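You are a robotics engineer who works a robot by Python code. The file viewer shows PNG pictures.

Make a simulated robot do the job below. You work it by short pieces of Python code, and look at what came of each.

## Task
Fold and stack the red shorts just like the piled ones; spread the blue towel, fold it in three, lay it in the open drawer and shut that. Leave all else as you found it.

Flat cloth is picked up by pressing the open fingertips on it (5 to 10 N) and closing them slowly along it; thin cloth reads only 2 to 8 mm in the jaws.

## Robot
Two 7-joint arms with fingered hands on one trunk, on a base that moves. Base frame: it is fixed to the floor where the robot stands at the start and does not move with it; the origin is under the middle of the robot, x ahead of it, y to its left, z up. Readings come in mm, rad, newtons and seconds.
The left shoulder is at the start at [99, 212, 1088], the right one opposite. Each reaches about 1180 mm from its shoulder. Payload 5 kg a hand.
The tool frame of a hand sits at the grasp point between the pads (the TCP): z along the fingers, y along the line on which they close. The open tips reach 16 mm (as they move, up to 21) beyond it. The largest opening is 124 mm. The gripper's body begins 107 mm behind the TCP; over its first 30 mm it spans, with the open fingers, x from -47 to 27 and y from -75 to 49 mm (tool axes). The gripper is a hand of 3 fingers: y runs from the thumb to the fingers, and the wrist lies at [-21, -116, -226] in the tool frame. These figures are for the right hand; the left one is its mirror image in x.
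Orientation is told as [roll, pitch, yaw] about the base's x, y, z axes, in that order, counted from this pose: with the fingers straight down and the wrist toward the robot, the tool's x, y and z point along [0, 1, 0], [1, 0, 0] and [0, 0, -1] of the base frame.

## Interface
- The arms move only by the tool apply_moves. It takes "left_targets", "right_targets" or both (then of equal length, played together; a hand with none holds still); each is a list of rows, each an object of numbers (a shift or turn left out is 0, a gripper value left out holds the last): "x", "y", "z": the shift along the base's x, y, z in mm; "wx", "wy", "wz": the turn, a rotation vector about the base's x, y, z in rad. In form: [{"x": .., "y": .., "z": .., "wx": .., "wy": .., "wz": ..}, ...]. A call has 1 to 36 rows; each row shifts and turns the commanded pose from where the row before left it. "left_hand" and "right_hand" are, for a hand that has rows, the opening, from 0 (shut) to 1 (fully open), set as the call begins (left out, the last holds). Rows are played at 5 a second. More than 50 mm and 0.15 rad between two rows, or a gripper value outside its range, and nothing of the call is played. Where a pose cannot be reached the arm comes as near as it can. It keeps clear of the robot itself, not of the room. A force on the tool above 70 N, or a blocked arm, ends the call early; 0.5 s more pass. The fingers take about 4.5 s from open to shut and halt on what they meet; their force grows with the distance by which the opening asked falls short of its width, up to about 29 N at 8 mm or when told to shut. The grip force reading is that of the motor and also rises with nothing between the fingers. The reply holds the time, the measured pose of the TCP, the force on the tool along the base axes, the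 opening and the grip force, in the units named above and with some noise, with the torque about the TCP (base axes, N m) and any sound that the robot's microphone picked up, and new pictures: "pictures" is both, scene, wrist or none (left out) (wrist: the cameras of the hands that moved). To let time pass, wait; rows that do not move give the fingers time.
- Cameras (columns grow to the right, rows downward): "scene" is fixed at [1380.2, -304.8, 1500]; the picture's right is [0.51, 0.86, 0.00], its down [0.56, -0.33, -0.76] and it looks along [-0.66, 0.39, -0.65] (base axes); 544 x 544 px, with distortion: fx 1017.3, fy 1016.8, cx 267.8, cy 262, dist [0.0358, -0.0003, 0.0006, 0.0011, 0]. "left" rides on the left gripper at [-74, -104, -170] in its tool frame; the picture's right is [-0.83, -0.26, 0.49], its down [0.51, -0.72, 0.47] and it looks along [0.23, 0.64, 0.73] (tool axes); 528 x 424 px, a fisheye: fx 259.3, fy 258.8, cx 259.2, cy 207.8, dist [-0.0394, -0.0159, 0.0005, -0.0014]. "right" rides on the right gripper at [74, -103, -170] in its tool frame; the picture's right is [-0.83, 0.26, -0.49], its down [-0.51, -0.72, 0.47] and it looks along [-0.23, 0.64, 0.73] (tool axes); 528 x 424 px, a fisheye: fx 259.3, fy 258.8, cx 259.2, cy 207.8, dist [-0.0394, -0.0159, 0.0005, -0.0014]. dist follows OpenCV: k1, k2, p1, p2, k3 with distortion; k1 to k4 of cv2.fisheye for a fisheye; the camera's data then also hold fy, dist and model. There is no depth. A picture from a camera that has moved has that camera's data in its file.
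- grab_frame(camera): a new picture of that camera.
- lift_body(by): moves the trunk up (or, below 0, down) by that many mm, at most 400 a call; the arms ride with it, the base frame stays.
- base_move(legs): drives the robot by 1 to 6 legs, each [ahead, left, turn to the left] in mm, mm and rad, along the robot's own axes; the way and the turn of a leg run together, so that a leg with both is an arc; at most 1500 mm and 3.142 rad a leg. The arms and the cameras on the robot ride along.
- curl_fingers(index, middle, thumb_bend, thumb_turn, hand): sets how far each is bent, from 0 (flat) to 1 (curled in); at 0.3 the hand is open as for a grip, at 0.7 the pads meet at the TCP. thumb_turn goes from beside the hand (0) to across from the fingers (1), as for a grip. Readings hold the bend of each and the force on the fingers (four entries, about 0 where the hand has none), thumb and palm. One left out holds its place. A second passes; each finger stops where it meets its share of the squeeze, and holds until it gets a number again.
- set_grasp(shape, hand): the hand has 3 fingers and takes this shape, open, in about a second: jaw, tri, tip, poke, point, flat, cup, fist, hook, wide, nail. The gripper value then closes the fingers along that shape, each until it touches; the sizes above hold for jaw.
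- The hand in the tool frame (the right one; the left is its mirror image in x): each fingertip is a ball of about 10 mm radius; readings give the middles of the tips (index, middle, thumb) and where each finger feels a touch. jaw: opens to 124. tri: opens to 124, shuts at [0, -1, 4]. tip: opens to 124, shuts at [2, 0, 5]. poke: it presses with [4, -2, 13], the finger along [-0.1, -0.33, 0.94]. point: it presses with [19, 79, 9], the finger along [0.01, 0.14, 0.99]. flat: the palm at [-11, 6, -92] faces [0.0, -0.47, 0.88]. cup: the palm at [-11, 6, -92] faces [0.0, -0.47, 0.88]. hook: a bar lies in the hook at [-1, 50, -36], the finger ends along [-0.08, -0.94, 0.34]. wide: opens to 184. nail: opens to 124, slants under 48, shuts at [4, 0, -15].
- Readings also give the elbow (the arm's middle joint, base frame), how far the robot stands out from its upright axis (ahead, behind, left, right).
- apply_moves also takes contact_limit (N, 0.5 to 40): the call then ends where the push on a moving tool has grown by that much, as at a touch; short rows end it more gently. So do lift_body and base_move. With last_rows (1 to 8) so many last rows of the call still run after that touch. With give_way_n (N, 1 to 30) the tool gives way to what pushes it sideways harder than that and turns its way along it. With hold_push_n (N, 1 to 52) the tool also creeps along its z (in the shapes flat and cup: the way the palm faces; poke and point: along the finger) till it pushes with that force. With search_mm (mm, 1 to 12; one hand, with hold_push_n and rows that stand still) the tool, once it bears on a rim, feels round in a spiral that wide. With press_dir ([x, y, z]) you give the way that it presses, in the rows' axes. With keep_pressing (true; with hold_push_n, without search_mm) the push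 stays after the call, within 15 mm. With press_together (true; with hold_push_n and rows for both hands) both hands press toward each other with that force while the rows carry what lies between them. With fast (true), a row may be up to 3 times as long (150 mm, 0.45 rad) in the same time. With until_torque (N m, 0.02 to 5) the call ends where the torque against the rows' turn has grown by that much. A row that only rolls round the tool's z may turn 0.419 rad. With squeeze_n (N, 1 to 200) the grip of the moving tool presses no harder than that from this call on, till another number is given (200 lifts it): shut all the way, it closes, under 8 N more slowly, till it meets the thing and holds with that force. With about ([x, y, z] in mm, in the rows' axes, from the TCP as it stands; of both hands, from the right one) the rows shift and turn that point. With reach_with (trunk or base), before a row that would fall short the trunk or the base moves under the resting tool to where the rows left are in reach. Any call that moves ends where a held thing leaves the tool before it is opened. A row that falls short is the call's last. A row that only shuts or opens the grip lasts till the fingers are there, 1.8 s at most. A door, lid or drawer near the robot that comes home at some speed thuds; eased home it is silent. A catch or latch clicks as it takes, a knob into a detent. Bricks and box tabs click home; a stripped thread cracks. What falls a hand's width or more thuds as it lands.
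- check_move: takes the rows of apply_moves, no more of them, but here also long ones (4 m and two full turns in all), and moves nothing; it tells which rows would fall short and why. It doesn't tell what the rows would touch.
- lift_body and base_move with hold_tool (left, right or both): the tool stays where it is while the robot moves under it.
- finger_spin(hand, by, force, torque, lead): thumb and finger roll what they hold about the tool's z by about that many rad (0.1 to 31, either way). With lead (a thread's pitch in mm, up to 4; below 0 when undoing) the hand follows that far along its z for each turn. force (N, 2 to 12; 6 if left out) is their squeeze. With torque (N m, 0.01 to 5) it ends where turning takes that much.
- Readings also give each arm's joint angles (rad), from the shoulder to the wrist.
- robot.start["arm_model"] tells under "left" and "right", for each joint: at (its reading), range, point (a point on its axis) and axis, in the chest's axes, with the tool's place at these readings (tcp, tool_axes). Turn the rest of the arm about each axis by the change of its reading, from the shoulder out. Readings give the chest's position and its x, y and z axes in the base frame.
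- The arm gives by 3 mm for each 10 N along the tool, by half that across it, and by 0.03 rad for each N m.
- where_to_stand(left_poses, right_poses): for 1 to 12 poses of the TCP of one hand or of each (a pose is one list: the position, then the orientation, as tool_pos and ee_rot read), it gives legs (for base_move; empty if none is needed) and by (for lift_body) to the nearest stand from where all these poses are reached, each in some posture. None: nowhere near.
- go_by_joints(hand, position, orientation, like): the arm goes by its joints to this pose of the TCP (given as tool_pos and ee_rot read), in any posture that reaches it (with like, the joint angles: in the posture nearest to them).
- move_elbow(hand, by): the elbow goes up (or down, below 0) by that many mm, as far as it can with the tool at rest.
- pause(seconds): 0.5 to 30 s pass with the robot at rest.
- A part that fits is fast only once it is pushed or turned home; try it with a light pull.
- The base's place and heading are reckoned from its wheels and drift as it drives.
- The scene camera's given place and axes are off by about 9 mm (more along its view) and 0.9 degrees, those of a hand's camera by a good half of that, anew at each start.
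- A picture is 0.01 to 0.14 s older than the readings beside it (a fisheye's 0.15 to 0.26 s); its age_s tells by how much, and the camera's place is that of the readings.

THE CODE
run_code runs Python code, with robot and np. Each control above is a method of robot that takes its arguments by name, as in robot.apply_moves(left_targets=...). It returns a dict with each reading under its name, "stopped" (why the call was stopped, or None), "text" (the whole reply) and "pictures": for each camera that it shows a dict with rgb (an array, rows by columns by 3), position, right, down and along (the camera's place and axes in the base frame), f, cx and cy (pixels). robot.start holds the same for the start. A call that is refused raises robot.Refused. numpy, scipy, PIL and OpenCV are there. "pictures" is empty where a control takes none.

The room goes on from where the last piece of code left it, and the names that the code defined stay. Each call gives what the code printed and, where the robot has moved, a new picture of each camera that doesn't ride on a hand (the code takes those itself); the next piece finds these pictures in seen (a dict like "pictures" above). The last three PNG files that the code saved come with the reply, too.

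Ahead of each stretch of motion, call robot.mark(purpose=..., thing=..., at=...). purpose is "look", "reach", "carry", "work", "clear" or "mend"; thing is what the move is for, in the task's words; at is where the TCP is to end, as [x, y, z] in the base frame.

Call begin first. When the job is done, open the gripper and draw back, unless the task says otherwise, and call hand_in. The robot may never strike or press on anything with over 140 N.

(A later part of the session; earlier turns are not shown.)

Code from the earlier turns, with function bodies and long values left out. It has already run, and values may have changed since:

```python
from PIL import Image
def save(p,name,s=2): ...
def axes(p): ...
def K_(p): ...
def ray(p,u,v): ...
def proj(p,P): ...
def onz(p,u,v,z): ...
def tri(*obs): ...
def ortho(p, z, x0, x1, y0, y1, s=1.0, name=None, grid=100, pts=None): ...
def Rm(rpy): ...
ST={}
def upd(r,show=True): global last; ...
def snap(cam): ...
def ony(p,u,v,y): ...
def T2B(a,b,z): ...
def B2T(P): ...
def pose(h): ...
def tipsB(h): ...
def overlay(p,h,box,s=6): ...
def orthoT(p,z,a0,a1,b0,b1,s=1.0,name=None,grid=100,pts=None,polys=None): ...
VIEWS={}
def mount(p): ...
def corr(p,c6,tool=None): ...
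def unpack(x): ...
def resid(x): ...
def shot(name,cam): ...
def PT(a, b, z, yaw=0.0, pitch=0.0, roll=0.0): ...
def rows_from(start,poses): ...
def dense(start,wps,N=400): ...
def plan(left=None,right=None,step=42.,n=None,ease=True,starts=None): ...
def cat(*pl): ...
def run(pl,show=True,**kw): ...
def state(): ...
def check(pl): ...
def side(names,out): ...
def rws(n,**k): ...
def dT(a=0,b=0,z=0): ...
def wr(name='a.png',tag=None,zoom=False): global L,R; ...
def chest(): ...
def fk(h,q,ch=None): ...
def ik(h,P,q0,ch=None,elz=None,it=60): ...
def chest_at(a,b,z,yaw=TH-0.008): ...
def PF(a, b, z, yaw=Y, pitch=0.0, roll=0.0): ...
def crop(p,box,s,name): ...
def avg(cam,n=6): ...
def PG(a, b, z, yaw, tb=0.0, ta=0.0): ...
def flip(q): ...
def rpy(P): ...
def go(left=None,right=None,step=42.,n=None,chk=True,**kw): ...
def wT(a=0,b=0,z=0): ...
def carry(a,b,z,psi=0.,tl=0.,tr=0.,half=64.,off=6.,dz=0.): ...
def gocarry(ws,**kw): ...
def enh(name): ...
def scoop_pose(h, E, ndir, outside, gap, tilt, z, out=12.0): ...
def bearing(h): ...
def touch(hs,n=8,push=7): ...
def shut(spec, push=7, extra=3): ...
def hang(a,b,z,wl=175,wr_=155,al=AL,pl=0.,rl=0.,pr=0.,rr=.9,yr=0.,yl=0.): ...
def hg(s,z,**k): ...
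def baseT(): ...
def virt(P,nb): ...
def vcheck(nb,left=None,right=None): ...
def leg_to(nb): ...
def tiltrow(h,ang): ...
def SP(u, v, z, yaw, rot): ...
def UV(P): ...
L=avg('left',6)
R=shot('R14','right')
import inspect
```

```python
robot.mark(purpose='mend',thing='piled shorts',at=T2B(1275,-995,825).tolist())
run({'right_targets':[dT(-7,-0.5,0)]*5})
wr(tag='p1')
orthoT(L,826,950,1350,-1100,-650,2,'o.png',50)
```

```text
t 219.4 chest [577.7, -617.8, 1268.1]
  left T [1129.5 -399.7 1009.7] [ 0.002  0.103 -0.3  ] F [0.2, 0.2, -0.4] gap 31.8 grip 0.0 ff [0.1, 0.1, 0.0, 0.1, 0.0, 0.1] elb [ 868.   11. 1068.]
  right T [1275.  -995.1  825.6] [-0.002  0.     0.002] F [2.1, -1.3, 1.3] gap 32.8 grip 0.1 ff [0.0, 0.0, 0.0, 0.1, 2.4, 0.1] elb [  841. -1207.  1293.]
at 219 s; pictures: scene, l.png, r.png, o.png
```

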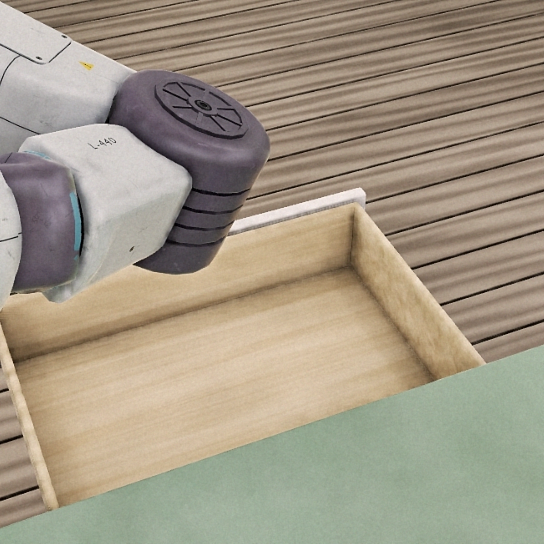

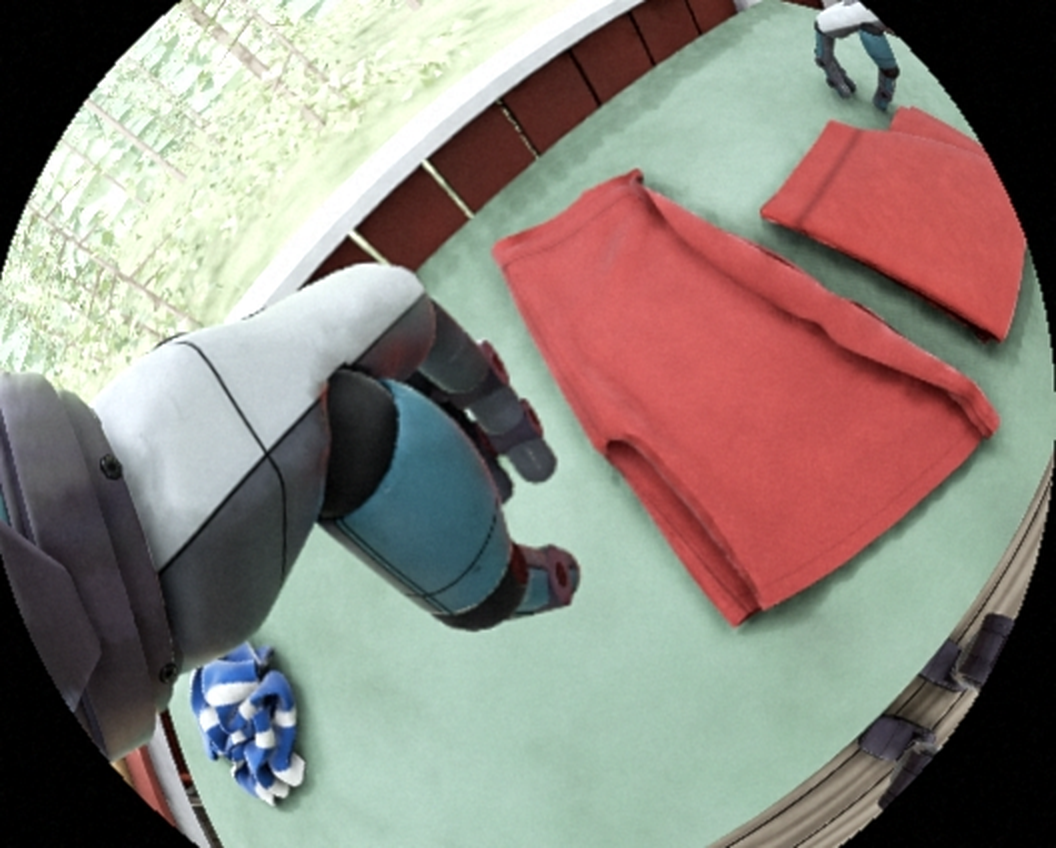

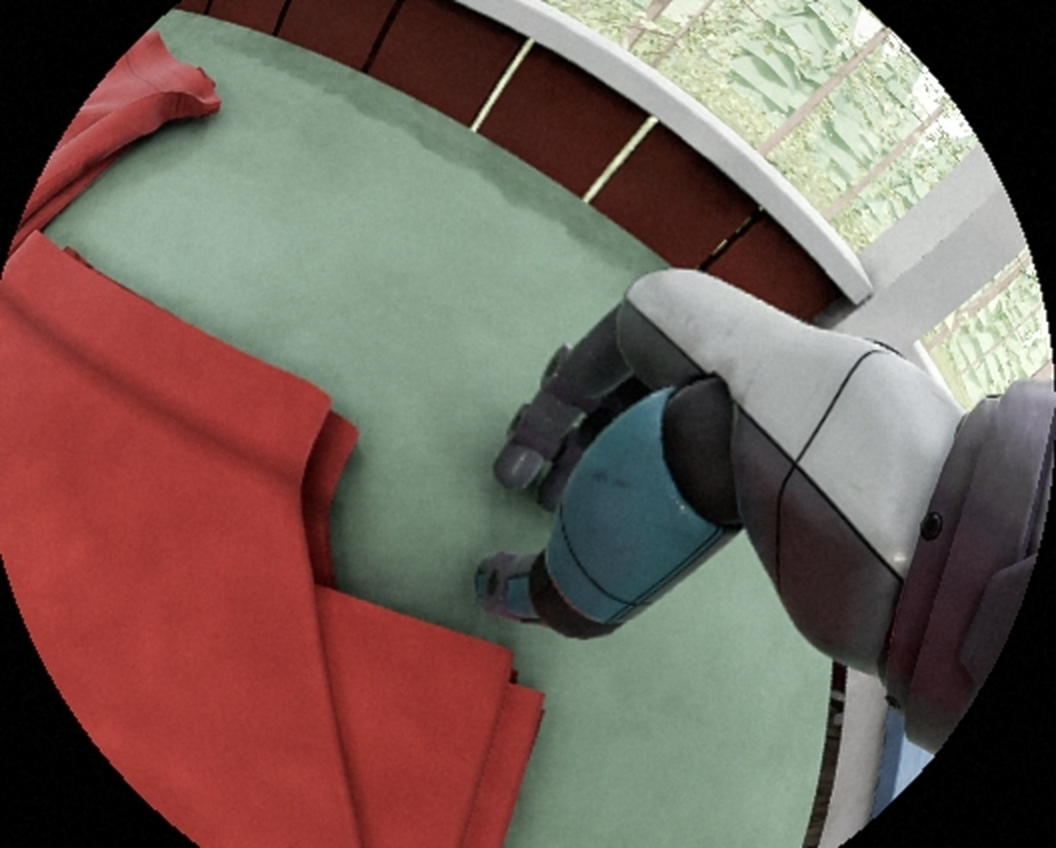

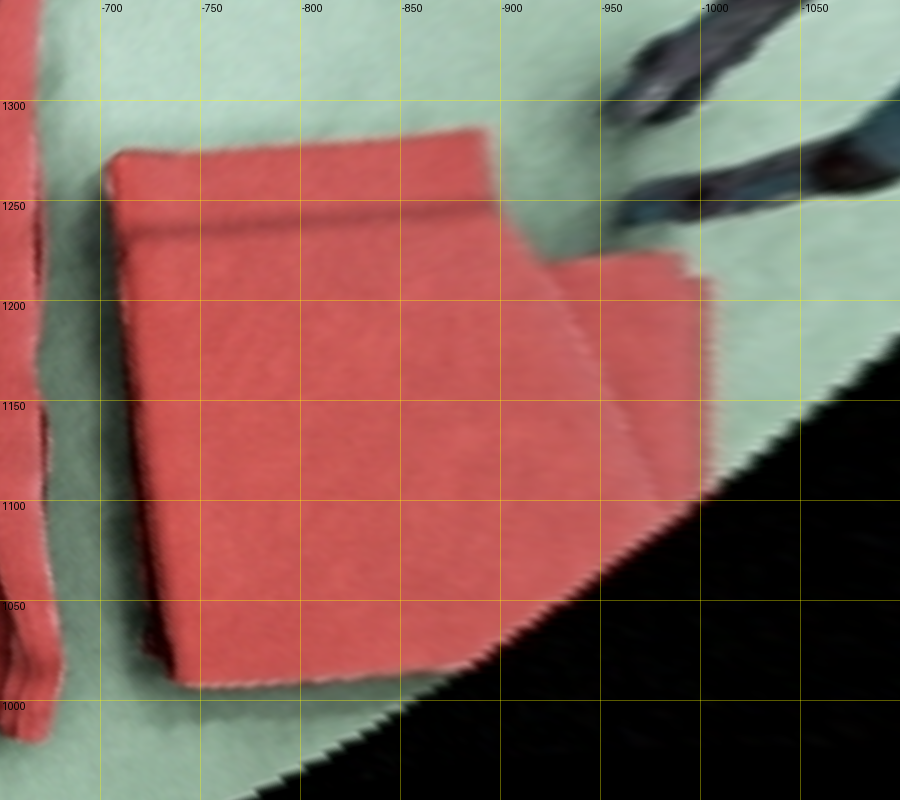

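```python
run({'right_targets':[dT(-5,0,0),dT(0,0,0),dT(6,0,6),dT(3,0,25),dT(0,0,40)]},show=False)
robot.mark(purpose='reach',thing='red shorts',at=T2B(1230,-760,960).tolist())
go(right=[PT(1260,-900,950,0.0),PT(1230,-780,960,0.0)])
wr(tag='p2')
orthoT(L,826,950,1350,-1100,-650,2,'o.png',50)
print(list(VIEWS.keys()))
```

```text
t 223.0 chest [578.2, -617.6, 1266.9]
  left T [1129.6 -399.9 1009.7] [ 0.002  0.103 -0.3  ] F [0.5, 0.0, -0.4] gap 31.8 grip 0.0 ff [0.0, 0.0, 0.0, 0.0, 0.1, 0.0] elb [ 869.   12. 1068.]
  right T [1229.8 -780.   959.9] [-0.002 -0.004 -0.002] F [0.5, -0.2, 0.2] gap 33.6 grip 0.1 ff [0.0, 0.0, 0.0, 0.0, 0.0, 0.0] elb [  906. -1187.  1246.]
['L2', 'R2', 'L3', 'R3', 'L0', 'R0', 'L1', 'R1', 'L4', 'R4', 'Lx', 'Rx', 'L5', 'R5', 'tmp', 'L6', 'R6', 'L7', 'R7', 'L8', 'R8', 'L9', 'R9', 'L10', 'R10', 'L11', 'R11', 'L12', 'R12', 'L13', 'R13', 'R14', 'Lp0', 'Rp0', 'Lp1', 'Rp1', 'Lp2', 'Rp2']
at 223 s; pictures: scene, l.png, r.png, o.png
```

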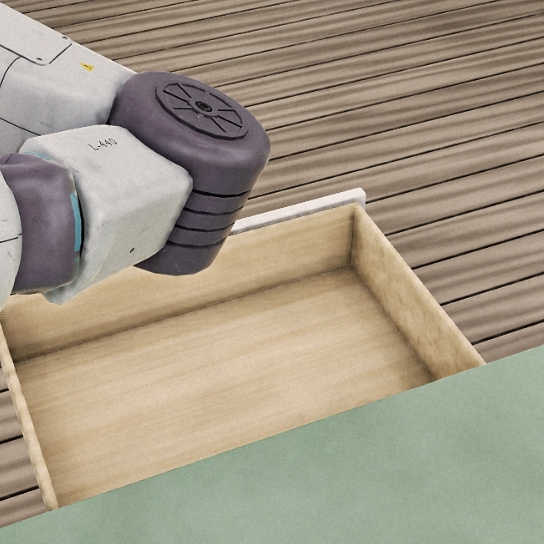

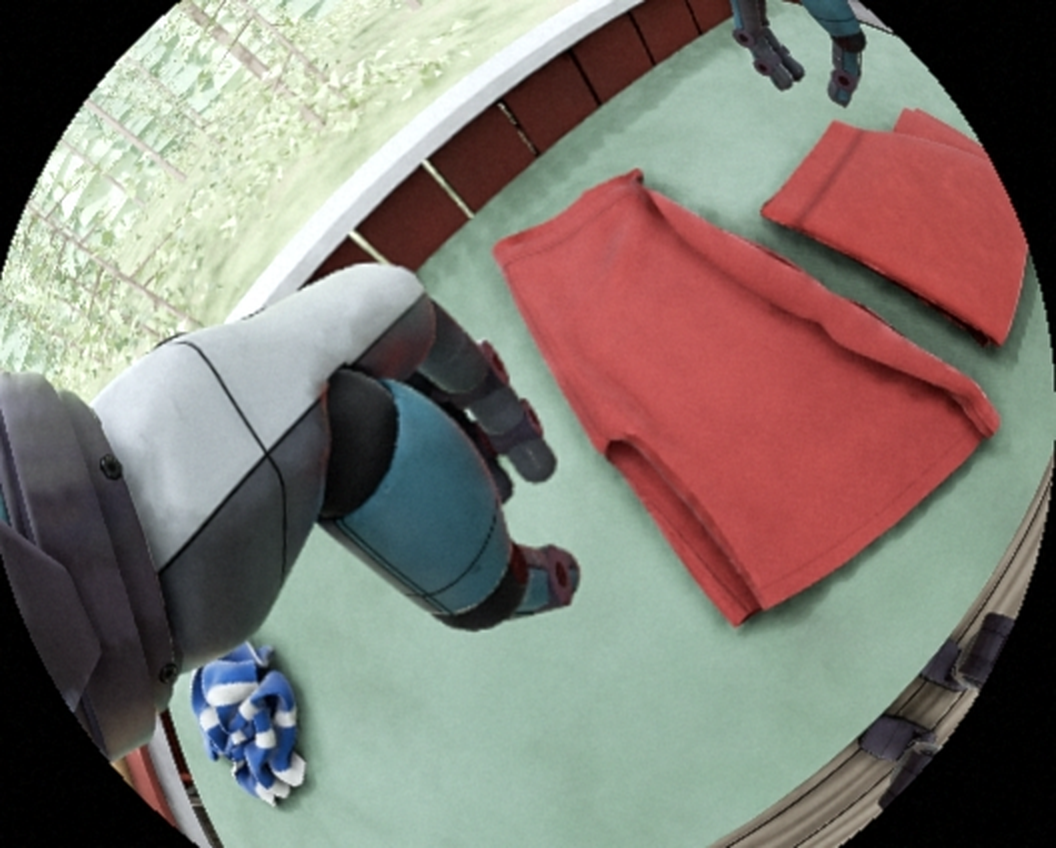

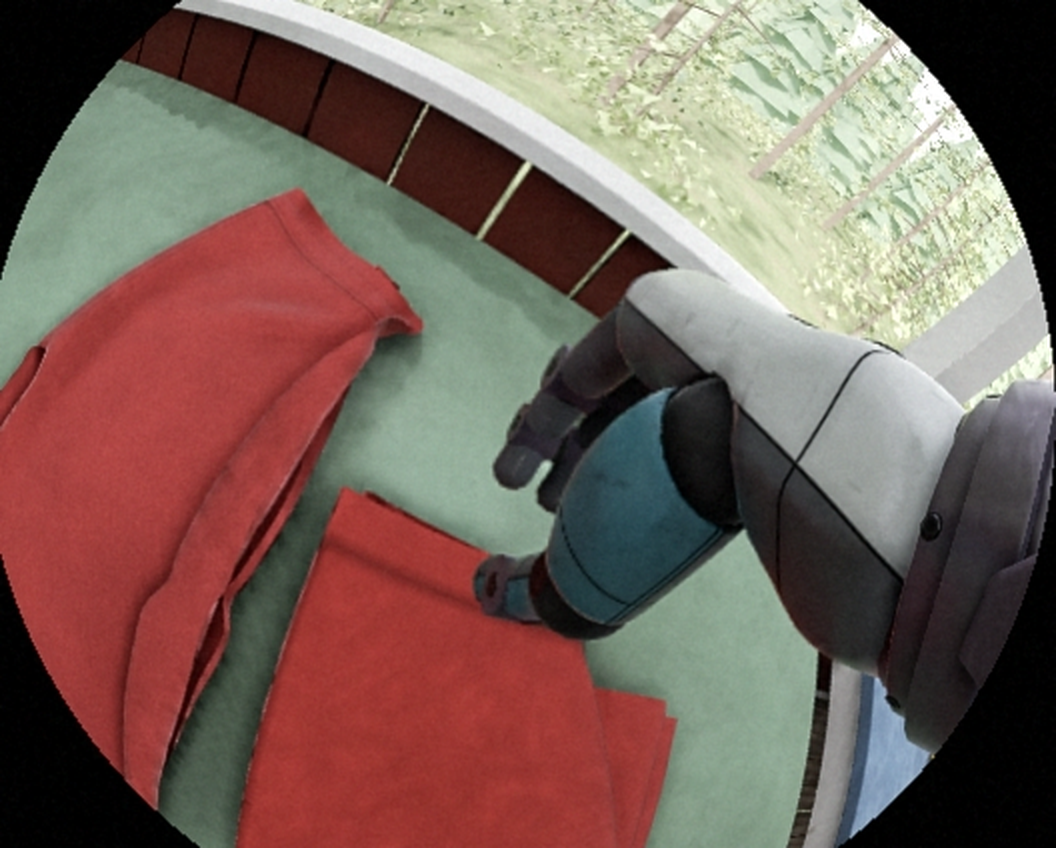

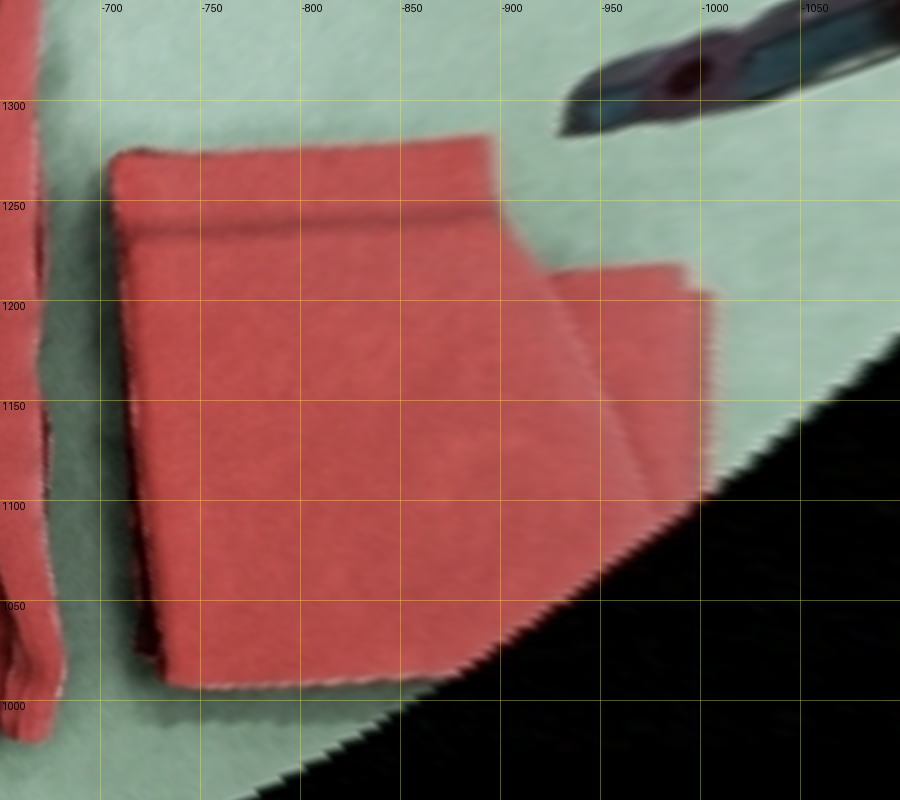

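```python
Ra=avg('right',6); La=avg('left',6)
a=orthoT(Ra,812,930,1560,-800,-380,1.6,'o1.png',50)
b=orthoT(La,812,930,1560,-800,-380,1.6,'o2.png',50)
im=Image.new('RGB',(1344,1008)); im.paste(Image.open('o2.png'),(0,0)); im.paste(Image.open('o1.png'),(672,0)); im.save('o.png')
crop(Ra,(40,130,230,424),4,'c.png')
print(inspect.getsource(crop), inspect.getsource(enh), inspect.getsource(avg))
```

```text
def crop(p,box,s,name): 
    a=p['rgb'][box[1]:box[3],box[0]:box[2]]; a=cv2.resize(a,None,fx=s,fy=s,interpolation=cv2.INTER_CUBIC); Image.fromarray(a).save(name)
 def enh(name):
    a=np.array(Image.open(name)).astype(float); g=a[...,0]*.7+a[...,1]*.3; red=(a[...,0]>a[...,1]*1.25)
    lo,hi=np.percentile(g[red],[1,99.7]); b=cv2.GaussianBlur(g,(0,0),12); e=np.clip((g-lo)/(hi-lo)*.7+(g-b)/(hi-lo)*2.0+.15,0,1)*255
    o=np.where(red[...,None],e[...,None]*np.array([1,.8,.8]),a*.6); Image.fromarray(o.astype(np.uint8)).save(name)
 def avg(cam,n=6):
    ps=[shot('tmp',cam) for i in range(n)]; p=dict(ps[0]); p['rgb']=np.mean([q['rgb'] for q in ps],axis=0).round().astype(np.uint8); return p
at 223 s; pictures: o2.png, o.png, c.png
```

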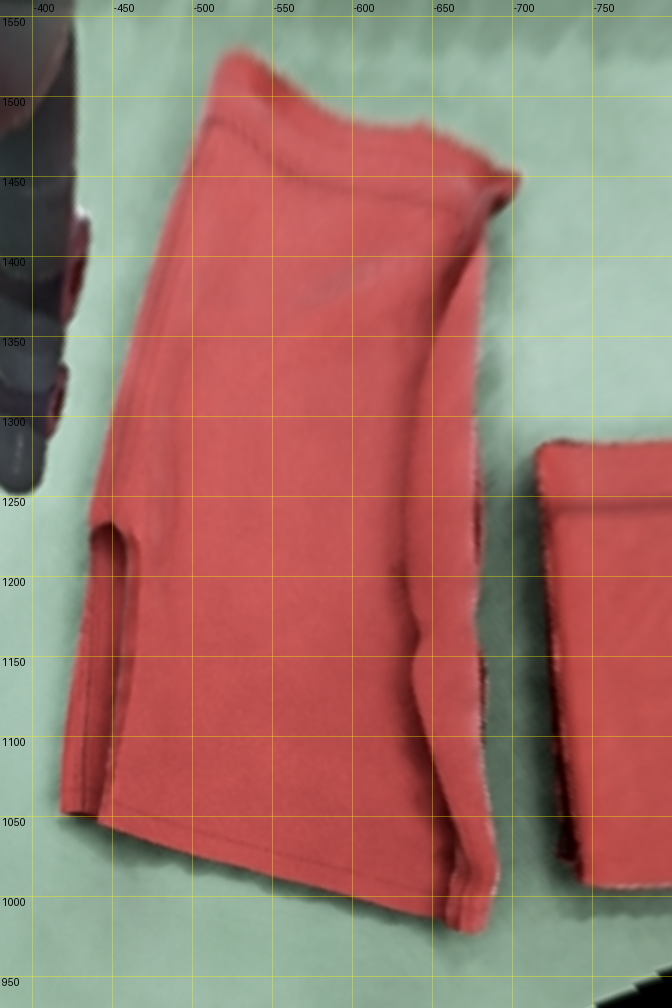

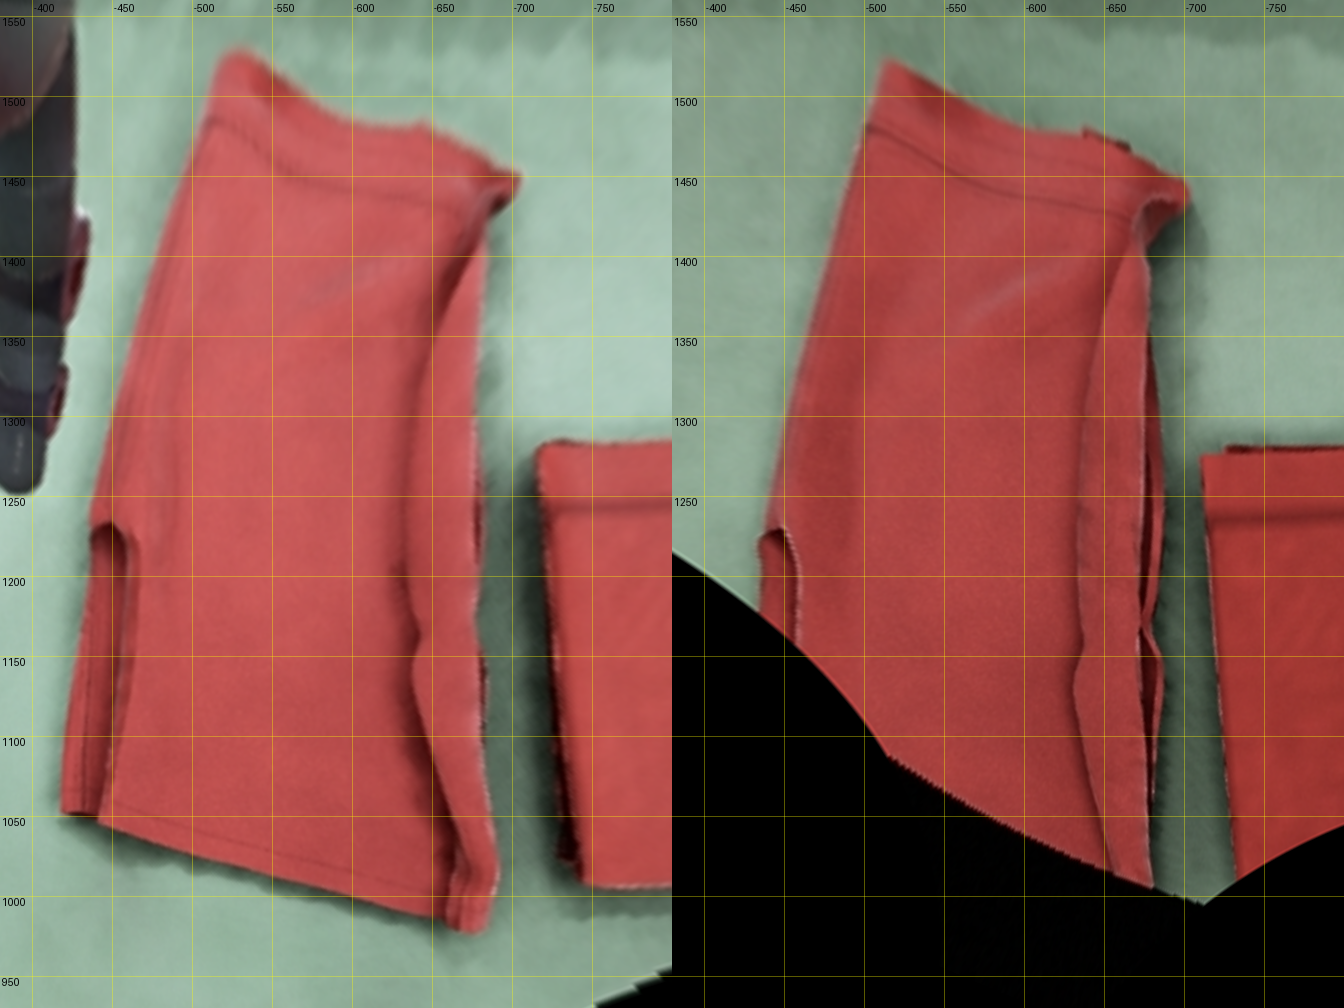

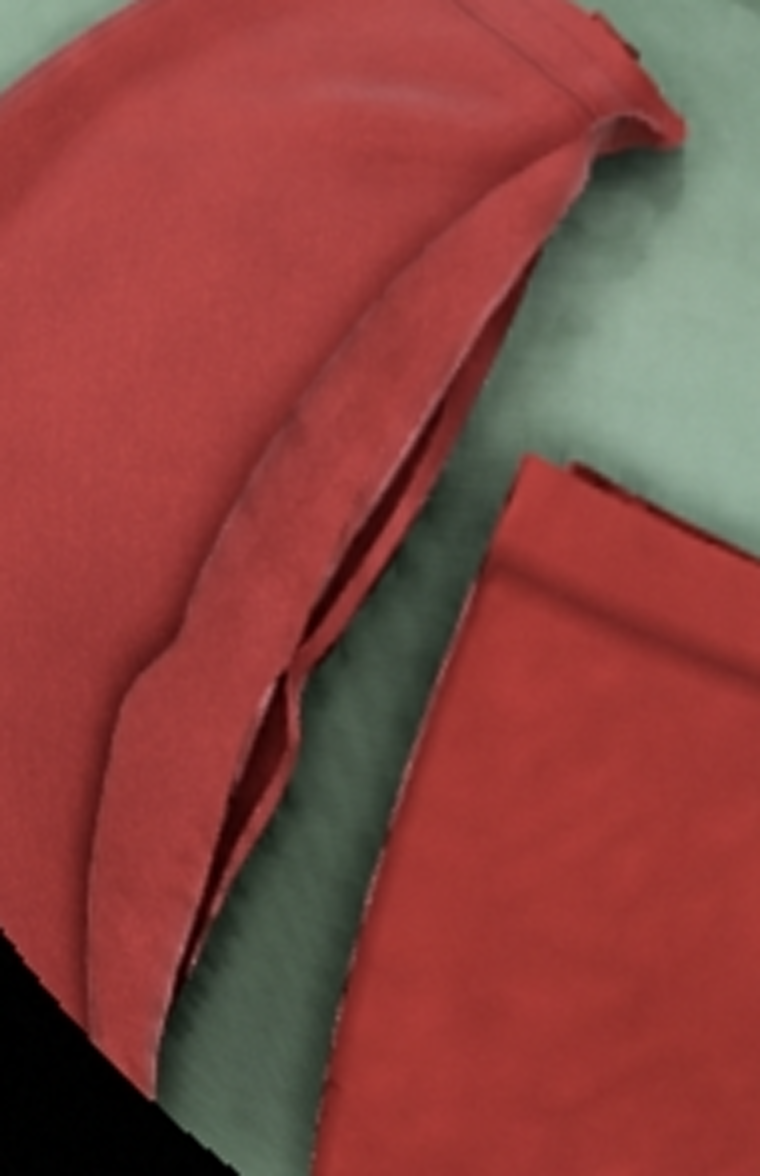

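```python
print(robot.check_move(**plan(left=[PT(1235,-470,890,-0.42,0,-0.05),PT(1247,-484,842,-0.42,0,-0.05)],right=[PT(1160,-650,915,0.15),PT(1140,-607,845,0.15)]))['text'])
print(PT(0,0,0,0,0,-0.05)[1])
print(ST['left_fingertips'],ST['right_fingertips'])
```

```text
right hand would fall short: row 5 (row 5: joint 4 at its end (1 is at the shoulder); short by 11.0 mm and 0.017 rad; another posture of the arm reaches the last pose; with reach_with the robot looks for a place from which the rows are in reach)
left fingertips at the last pose, as now bent (base frame): [[1199.0, -647.0, 837.0], [1212.0, -627.0, 836.0], [1159.0, -613.0, 838.0]]
right fingertips at the last pose, as now bent (base frame): [[1087.0, -726.0, 841.0], [1088.0, -751.0, 840.0], [1035.0, -737.0, 842.0]]
[[ 0.117  0.993 -0.006]
 [ 0.992 -0.117 -0.05 ]
 [-0.05   0.    -0.999]]
[[-8.3, 24.8, 5.0], [15.7, 26.2, 4.8], [-0.3, -27.3, 4.4]] [[8.9, 25.0, 3.7], [-15.8, 25.8, 5.4], [0.0, -27.8, 2.9]]
at 223 s; pictures: scene
```

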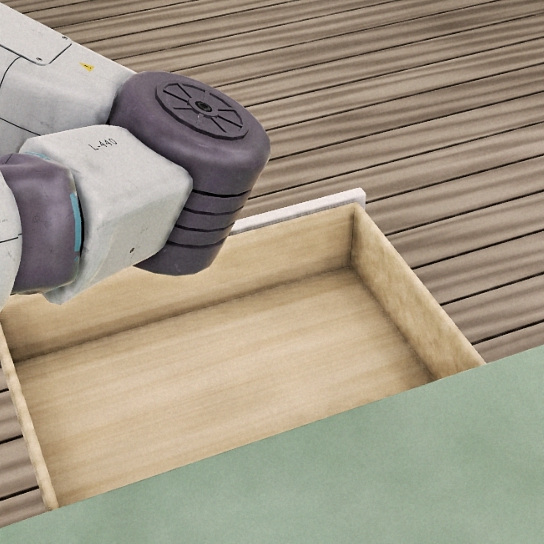

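```python
print(baseT())
Ls=[PT(1247,-484,822,-0.42,0,-0.05),PT(1247,-424,822,-0.42,0,-0.05),PT(1260,-600,1130,-0.1,-0.1,-0.2),PT(1300,-760,1080,0.05,-0.2,-0.2),PT(1012,-778,845,0.05,-0.7,-0.1),PT(960,-778,880,0.05,-0.7,-0.1)]
Rs=[PT(1140,-607,822,0.15),PT(1198,-602,822,-0.1),PT(1230,-785,1130,-0.1,-0.1,0.2),PT(1310,-945,1080,0.05,-0.2,0.2),PT(1020,-962,845,0.05,-0.7,0.1),PT(970,-962,880,0.05,-0.7,0.1)]
for nb in [(400,-720,0),(350,-720,0),(380,-650,-0.1),(330,-680,0)]:
    print(nb); vcheck(nb,Ls,Rs)
```

```text
(np.float64(596.3142049846184), np.float64(-561.4286231869219), 0.297)
(400, -720, 0)
(400, -720, 0) ['every row is in reach']
(350, -720, 0)
(350, -720, 0) ['every row is in reach']
(380, -650, -0.1)
(380, -650, -0.1) ['every row is in reach']
(330, -680, 0)
(330, -680, 0) ['every row is in reach']
at 223 s; pictures: scene
```

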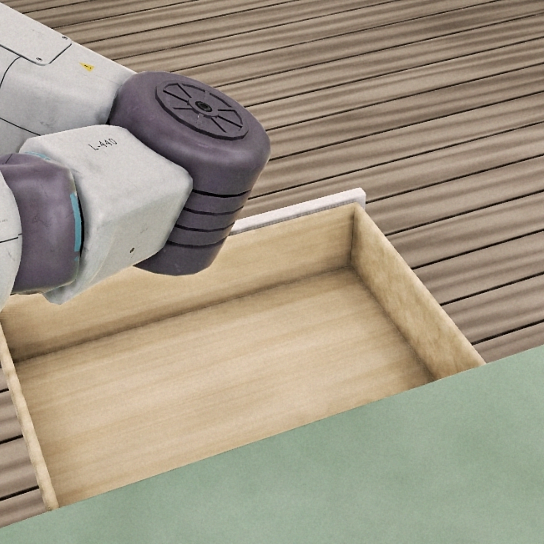

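```python
robot.mark(purpose='reach',thing='red shorts',at=T2B(1247,-484,842).tolist())
r=upd(robot.base_move(legs=[leg_to((400,-720,0))],hold_tool='both'),True); print(r['stopped'],baseT())
Ra=avg('right',4); La=avg('left',4)
a=orthoT(Ra,812,930,1560,-800,-380,1.6,'o1.png',50)
b=orthoT(La,812,930,1560,-800,-380,1.6,'o2.png',50)
im=Image.new('RGB',(1344,1008)); im.paste(Image.open('o2.png'),(0,0)); im.paste(Image.open('o1.png'),(672,0)); im.save('o.png')
print(robot.check_move(**plan(left=[PT(1235,-470,890,-0.42,0,-0.05),PT(1247,-484,842,-0.42,0,-0.05)],right=[PT(1160,-650,915,0.15),PT(1140,-607,845,0.15)]))['text'])
```

```text
t 228.8 stopped: None
  left [1072.1, -529.2, 1009.5] [0.002, 0.103, -0.417] F [0.4, -0.1, -0.1] gap 31.8 grip 0.0 elb [678.1, -187.9, 1128.9]
  right [1128.2, -918.6, 960.1] [0.0, 0.002, -0.115] F [0.3, -0.4, 0.1] gap 33.6 grip 0.0 elb [721.9, -1255.0, 1115.9]
None (np.float64(398.8936549471578), np.float64(-720.1593587831084), 0.0050000000000000044)
every row is in reach
left fingertips at the last pose, as now bent (base frame): [[1199.0, -647.0, 837.0], [1212.0, -627.0, 836.0], [1158.0, -612.0, 838.0]]
right fingertips at the last pose, as now bent (base frame): [[1086.0, -726.0, 841.0], [1088.0, -751.0, 840.0], [1034.0, -737.0, 842.0]]
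at 229 s; pictures: scene, o1.png, o2.png, o.png
```

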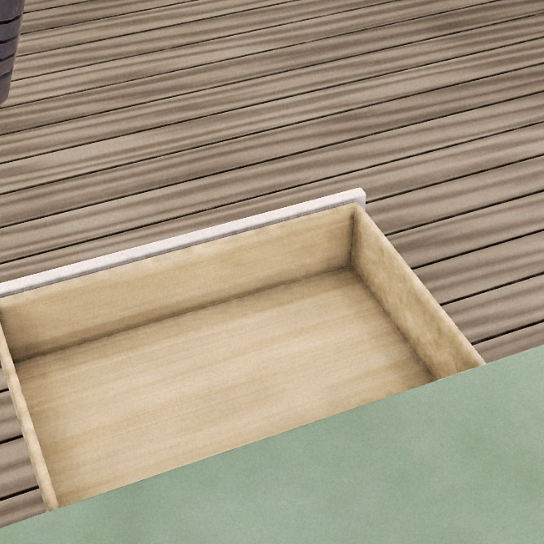

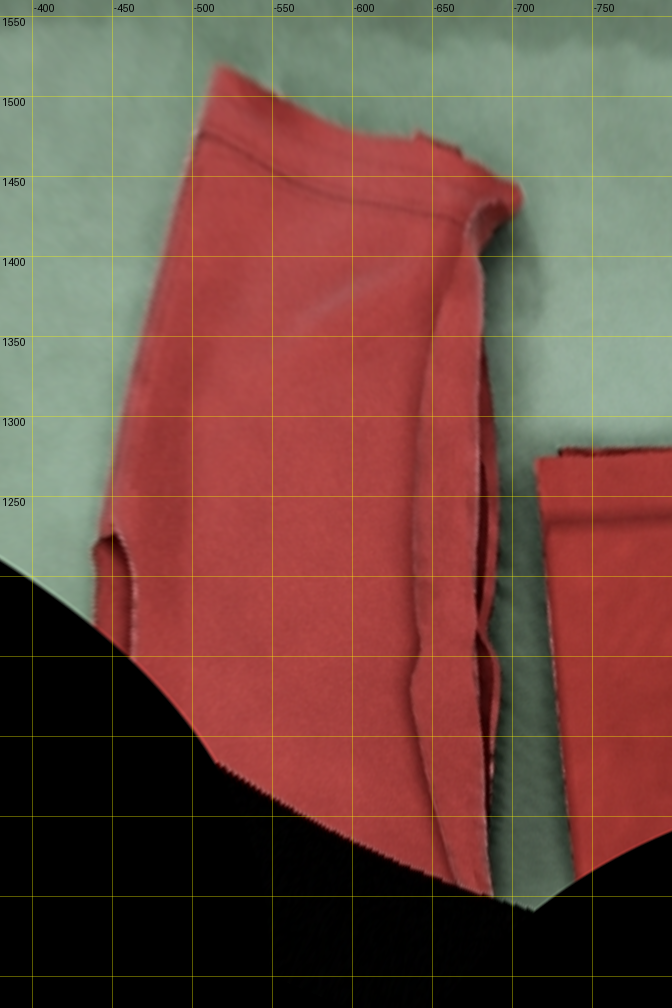

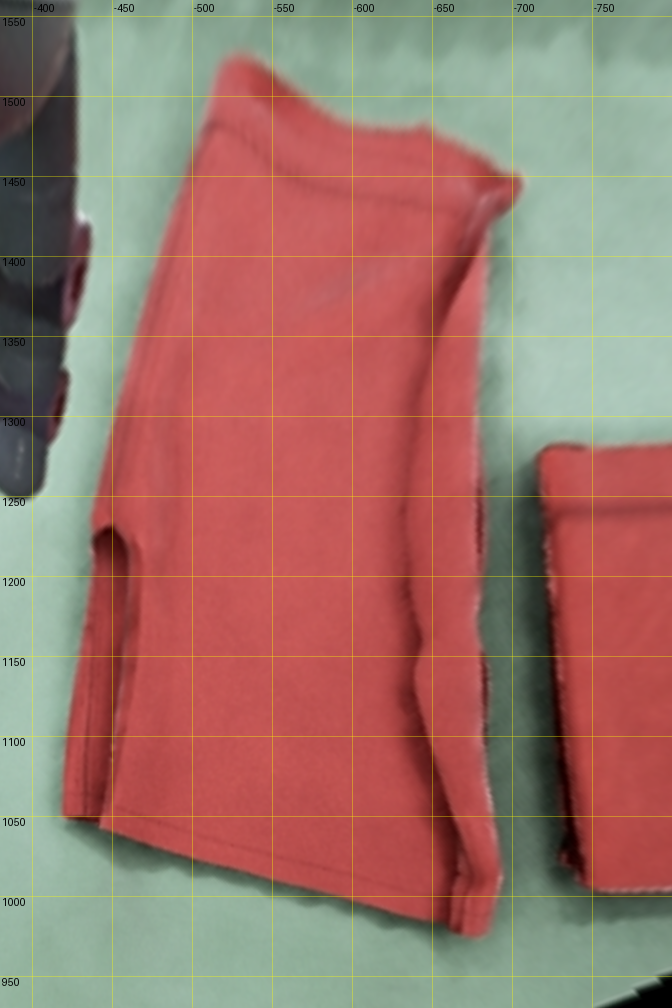

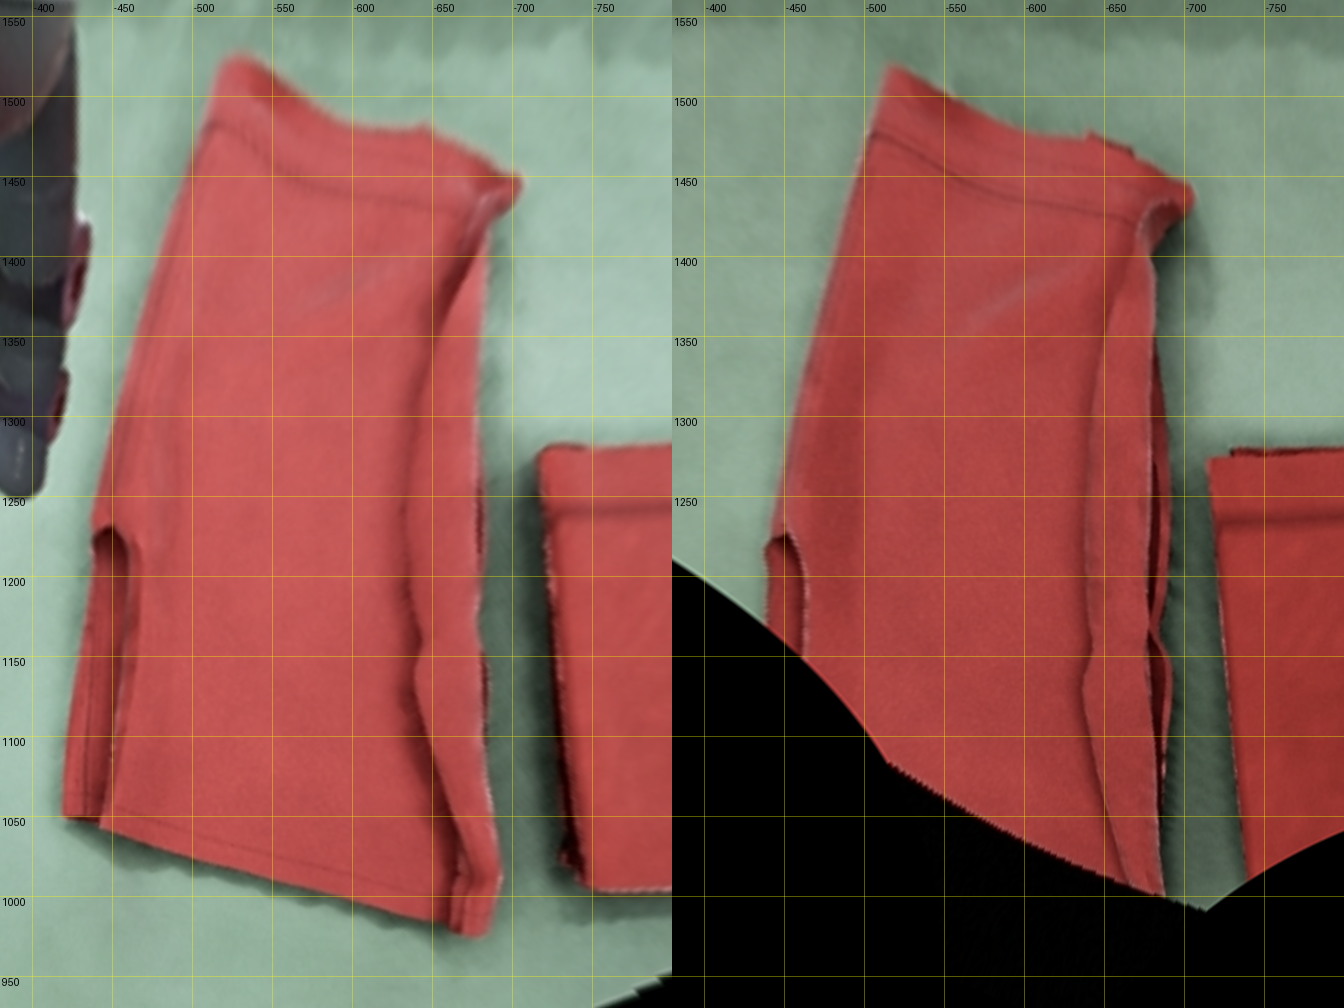

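```python
go(left=[PT(1235,-472,890,-0.42,0,-0.05),PT(1245,-486,838,-0.42,0,-0.05)],right=[PT(1160,-650,915,0.15),PT(1140,-608,838,0.15)],left_hand=0.44,right_hand=0.44,show=False)
run({'right_targets':[dT(0,0,-5),dT(0,0,-4),dT(0,0,-3),dT(0,0,-2)],'left_targets':[dT(0,0,-3)]*4},contact_limit=4)
wr(tag='q0'); print(tipsB('left'),tipsB('right'))
```

```text
t 232.2 chest [362.4, -767.9, 1268.2]
  left T [1245.4 -485.6  826.6] [-0.045  0.    -0.421] F [0.3, 0.1, 0.3] gap 52.6 grip 0.1 ff [0.0, 0.0, 0.1, 0.0, 0.0, 0.1] elb [ 761. -204. 1035.]
  right T [1139.9 -607.3  824.5] [-0.002  0.     0.149] F [0.2, 0.0, 0.3] gap 53.8 grip 0.0 ff [0.0, 0.1, 0.0, 0.1, 0.1, 0.0] elb [  873. -1060.  1036.]
[[1208.27  -654.621  821.588]
 [1218.873 -633.536  821.929]
 [1148.395 -608.794  822.999]] [[1098.303 -726.317  820.083]
 [1098.513 -751.623  820.033]
 [1022.72  -737.437  821.7  ]]
at 232 s; pictures: scene, l.png, r.png
```

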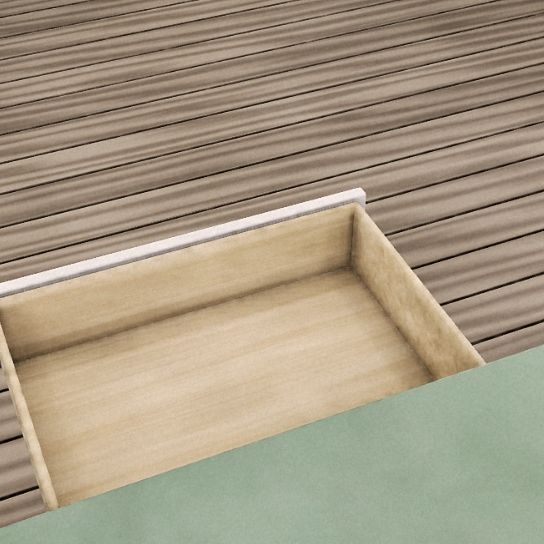

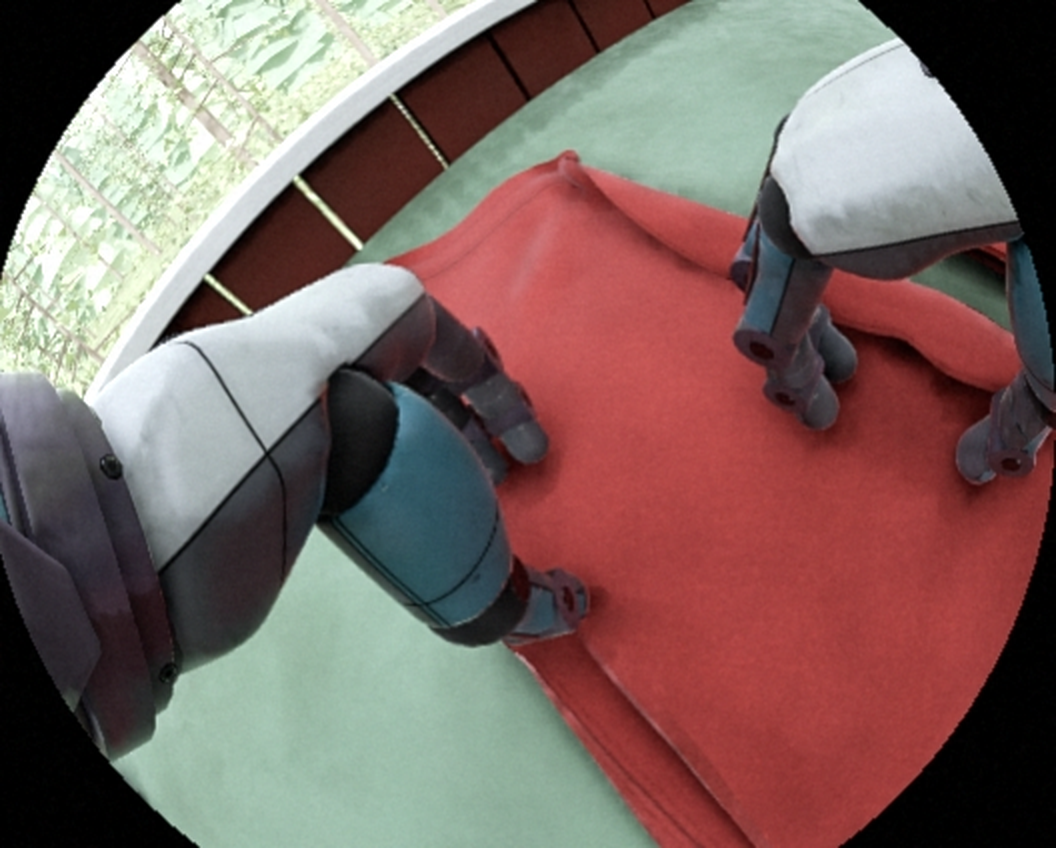

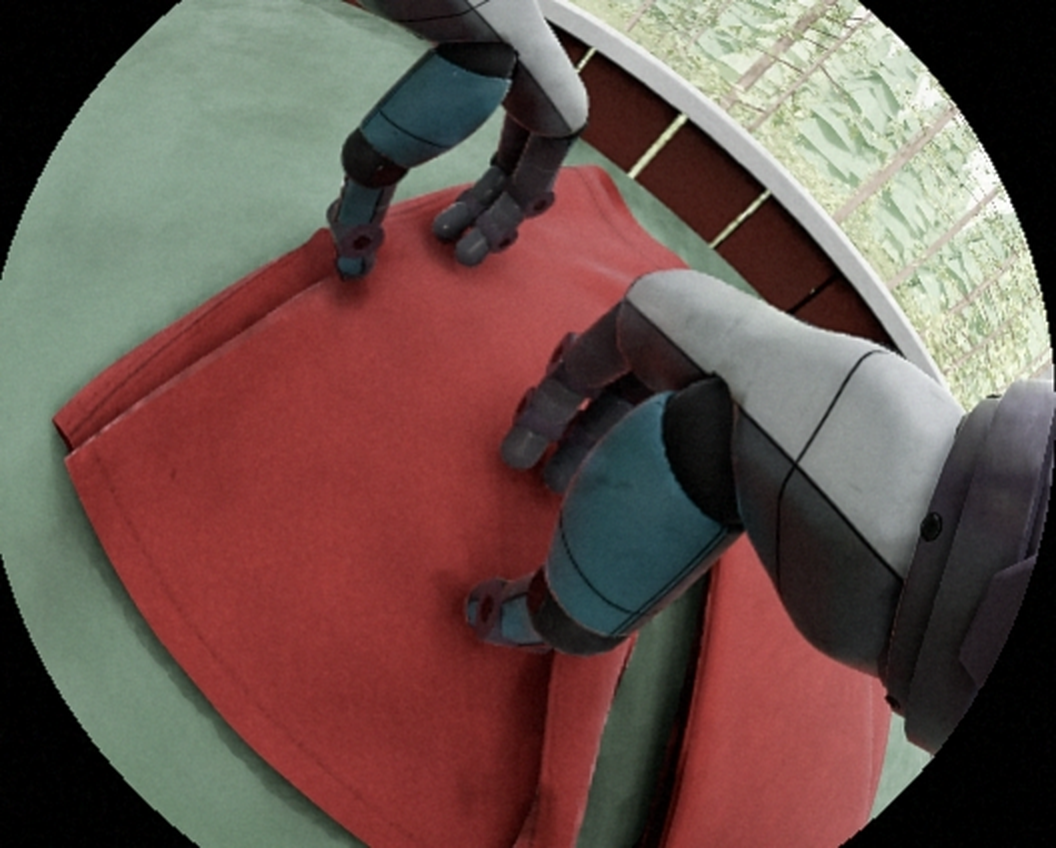

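```python
robot.mark(purpose='work',thing='red shorts',at=T2B(1140,-660,823).tolist())
run({'left_targets':rws(5,z=0)},hold_push_n=6)
run({'left_targets':[dT(0,0,0)]+[dT(0.8,5,0)]*6,'right_targets':[dT(0,0,-2)]+[dT(0,-4.5,0)]*6})
wr(tag='q1')
```

```text
t 233.8 chest [361.5, -768.1, 1268.1]
  left T [1245.5 -485.8  823.9] [-0.046 -0.005 -0.421] F [-0.2, 1.3, 5.3] gap 54.9 grip 0.0 ff [0.1, 0.1, 0.0, 0.0, 0.1, 0.0] elb [ 760. -204. 1033.]
  right T [1139.2 -607.8  824.4] [-0.002  0.     0.147] F [0.3, -0.3, 0.4] gap 53.8 grip 0.0 ff [0.0, 0.0, 0.0, 0.0, 0.1, 0.0] elb [  873. -1060.  1035.]
t 236.5 chest [361.0, -768.2, 1269.1]
  left T [1249.8 -458.3  824.2] [-0.046 -0.011 -0.427] F [0.1, -2.9, 6.9] gap 54.6 grip 0.1 ff [0.0, 0.1, 0.0, 0.0, 0.0, 0.1] elb [ 754. -195. 1037.]
  right T [1139.9 -635.1  822.5] [-0.002 -0.002  0.149] F [0.3, 0.1, 0.6] gap 54.1 grip 0.0 ff [0.0, 0.0, 0.0, 0.1, 0.0, 0.0] elb [  865. -1084.  1039.]
at 237 s; pictures: scene, l.png, r.png
```

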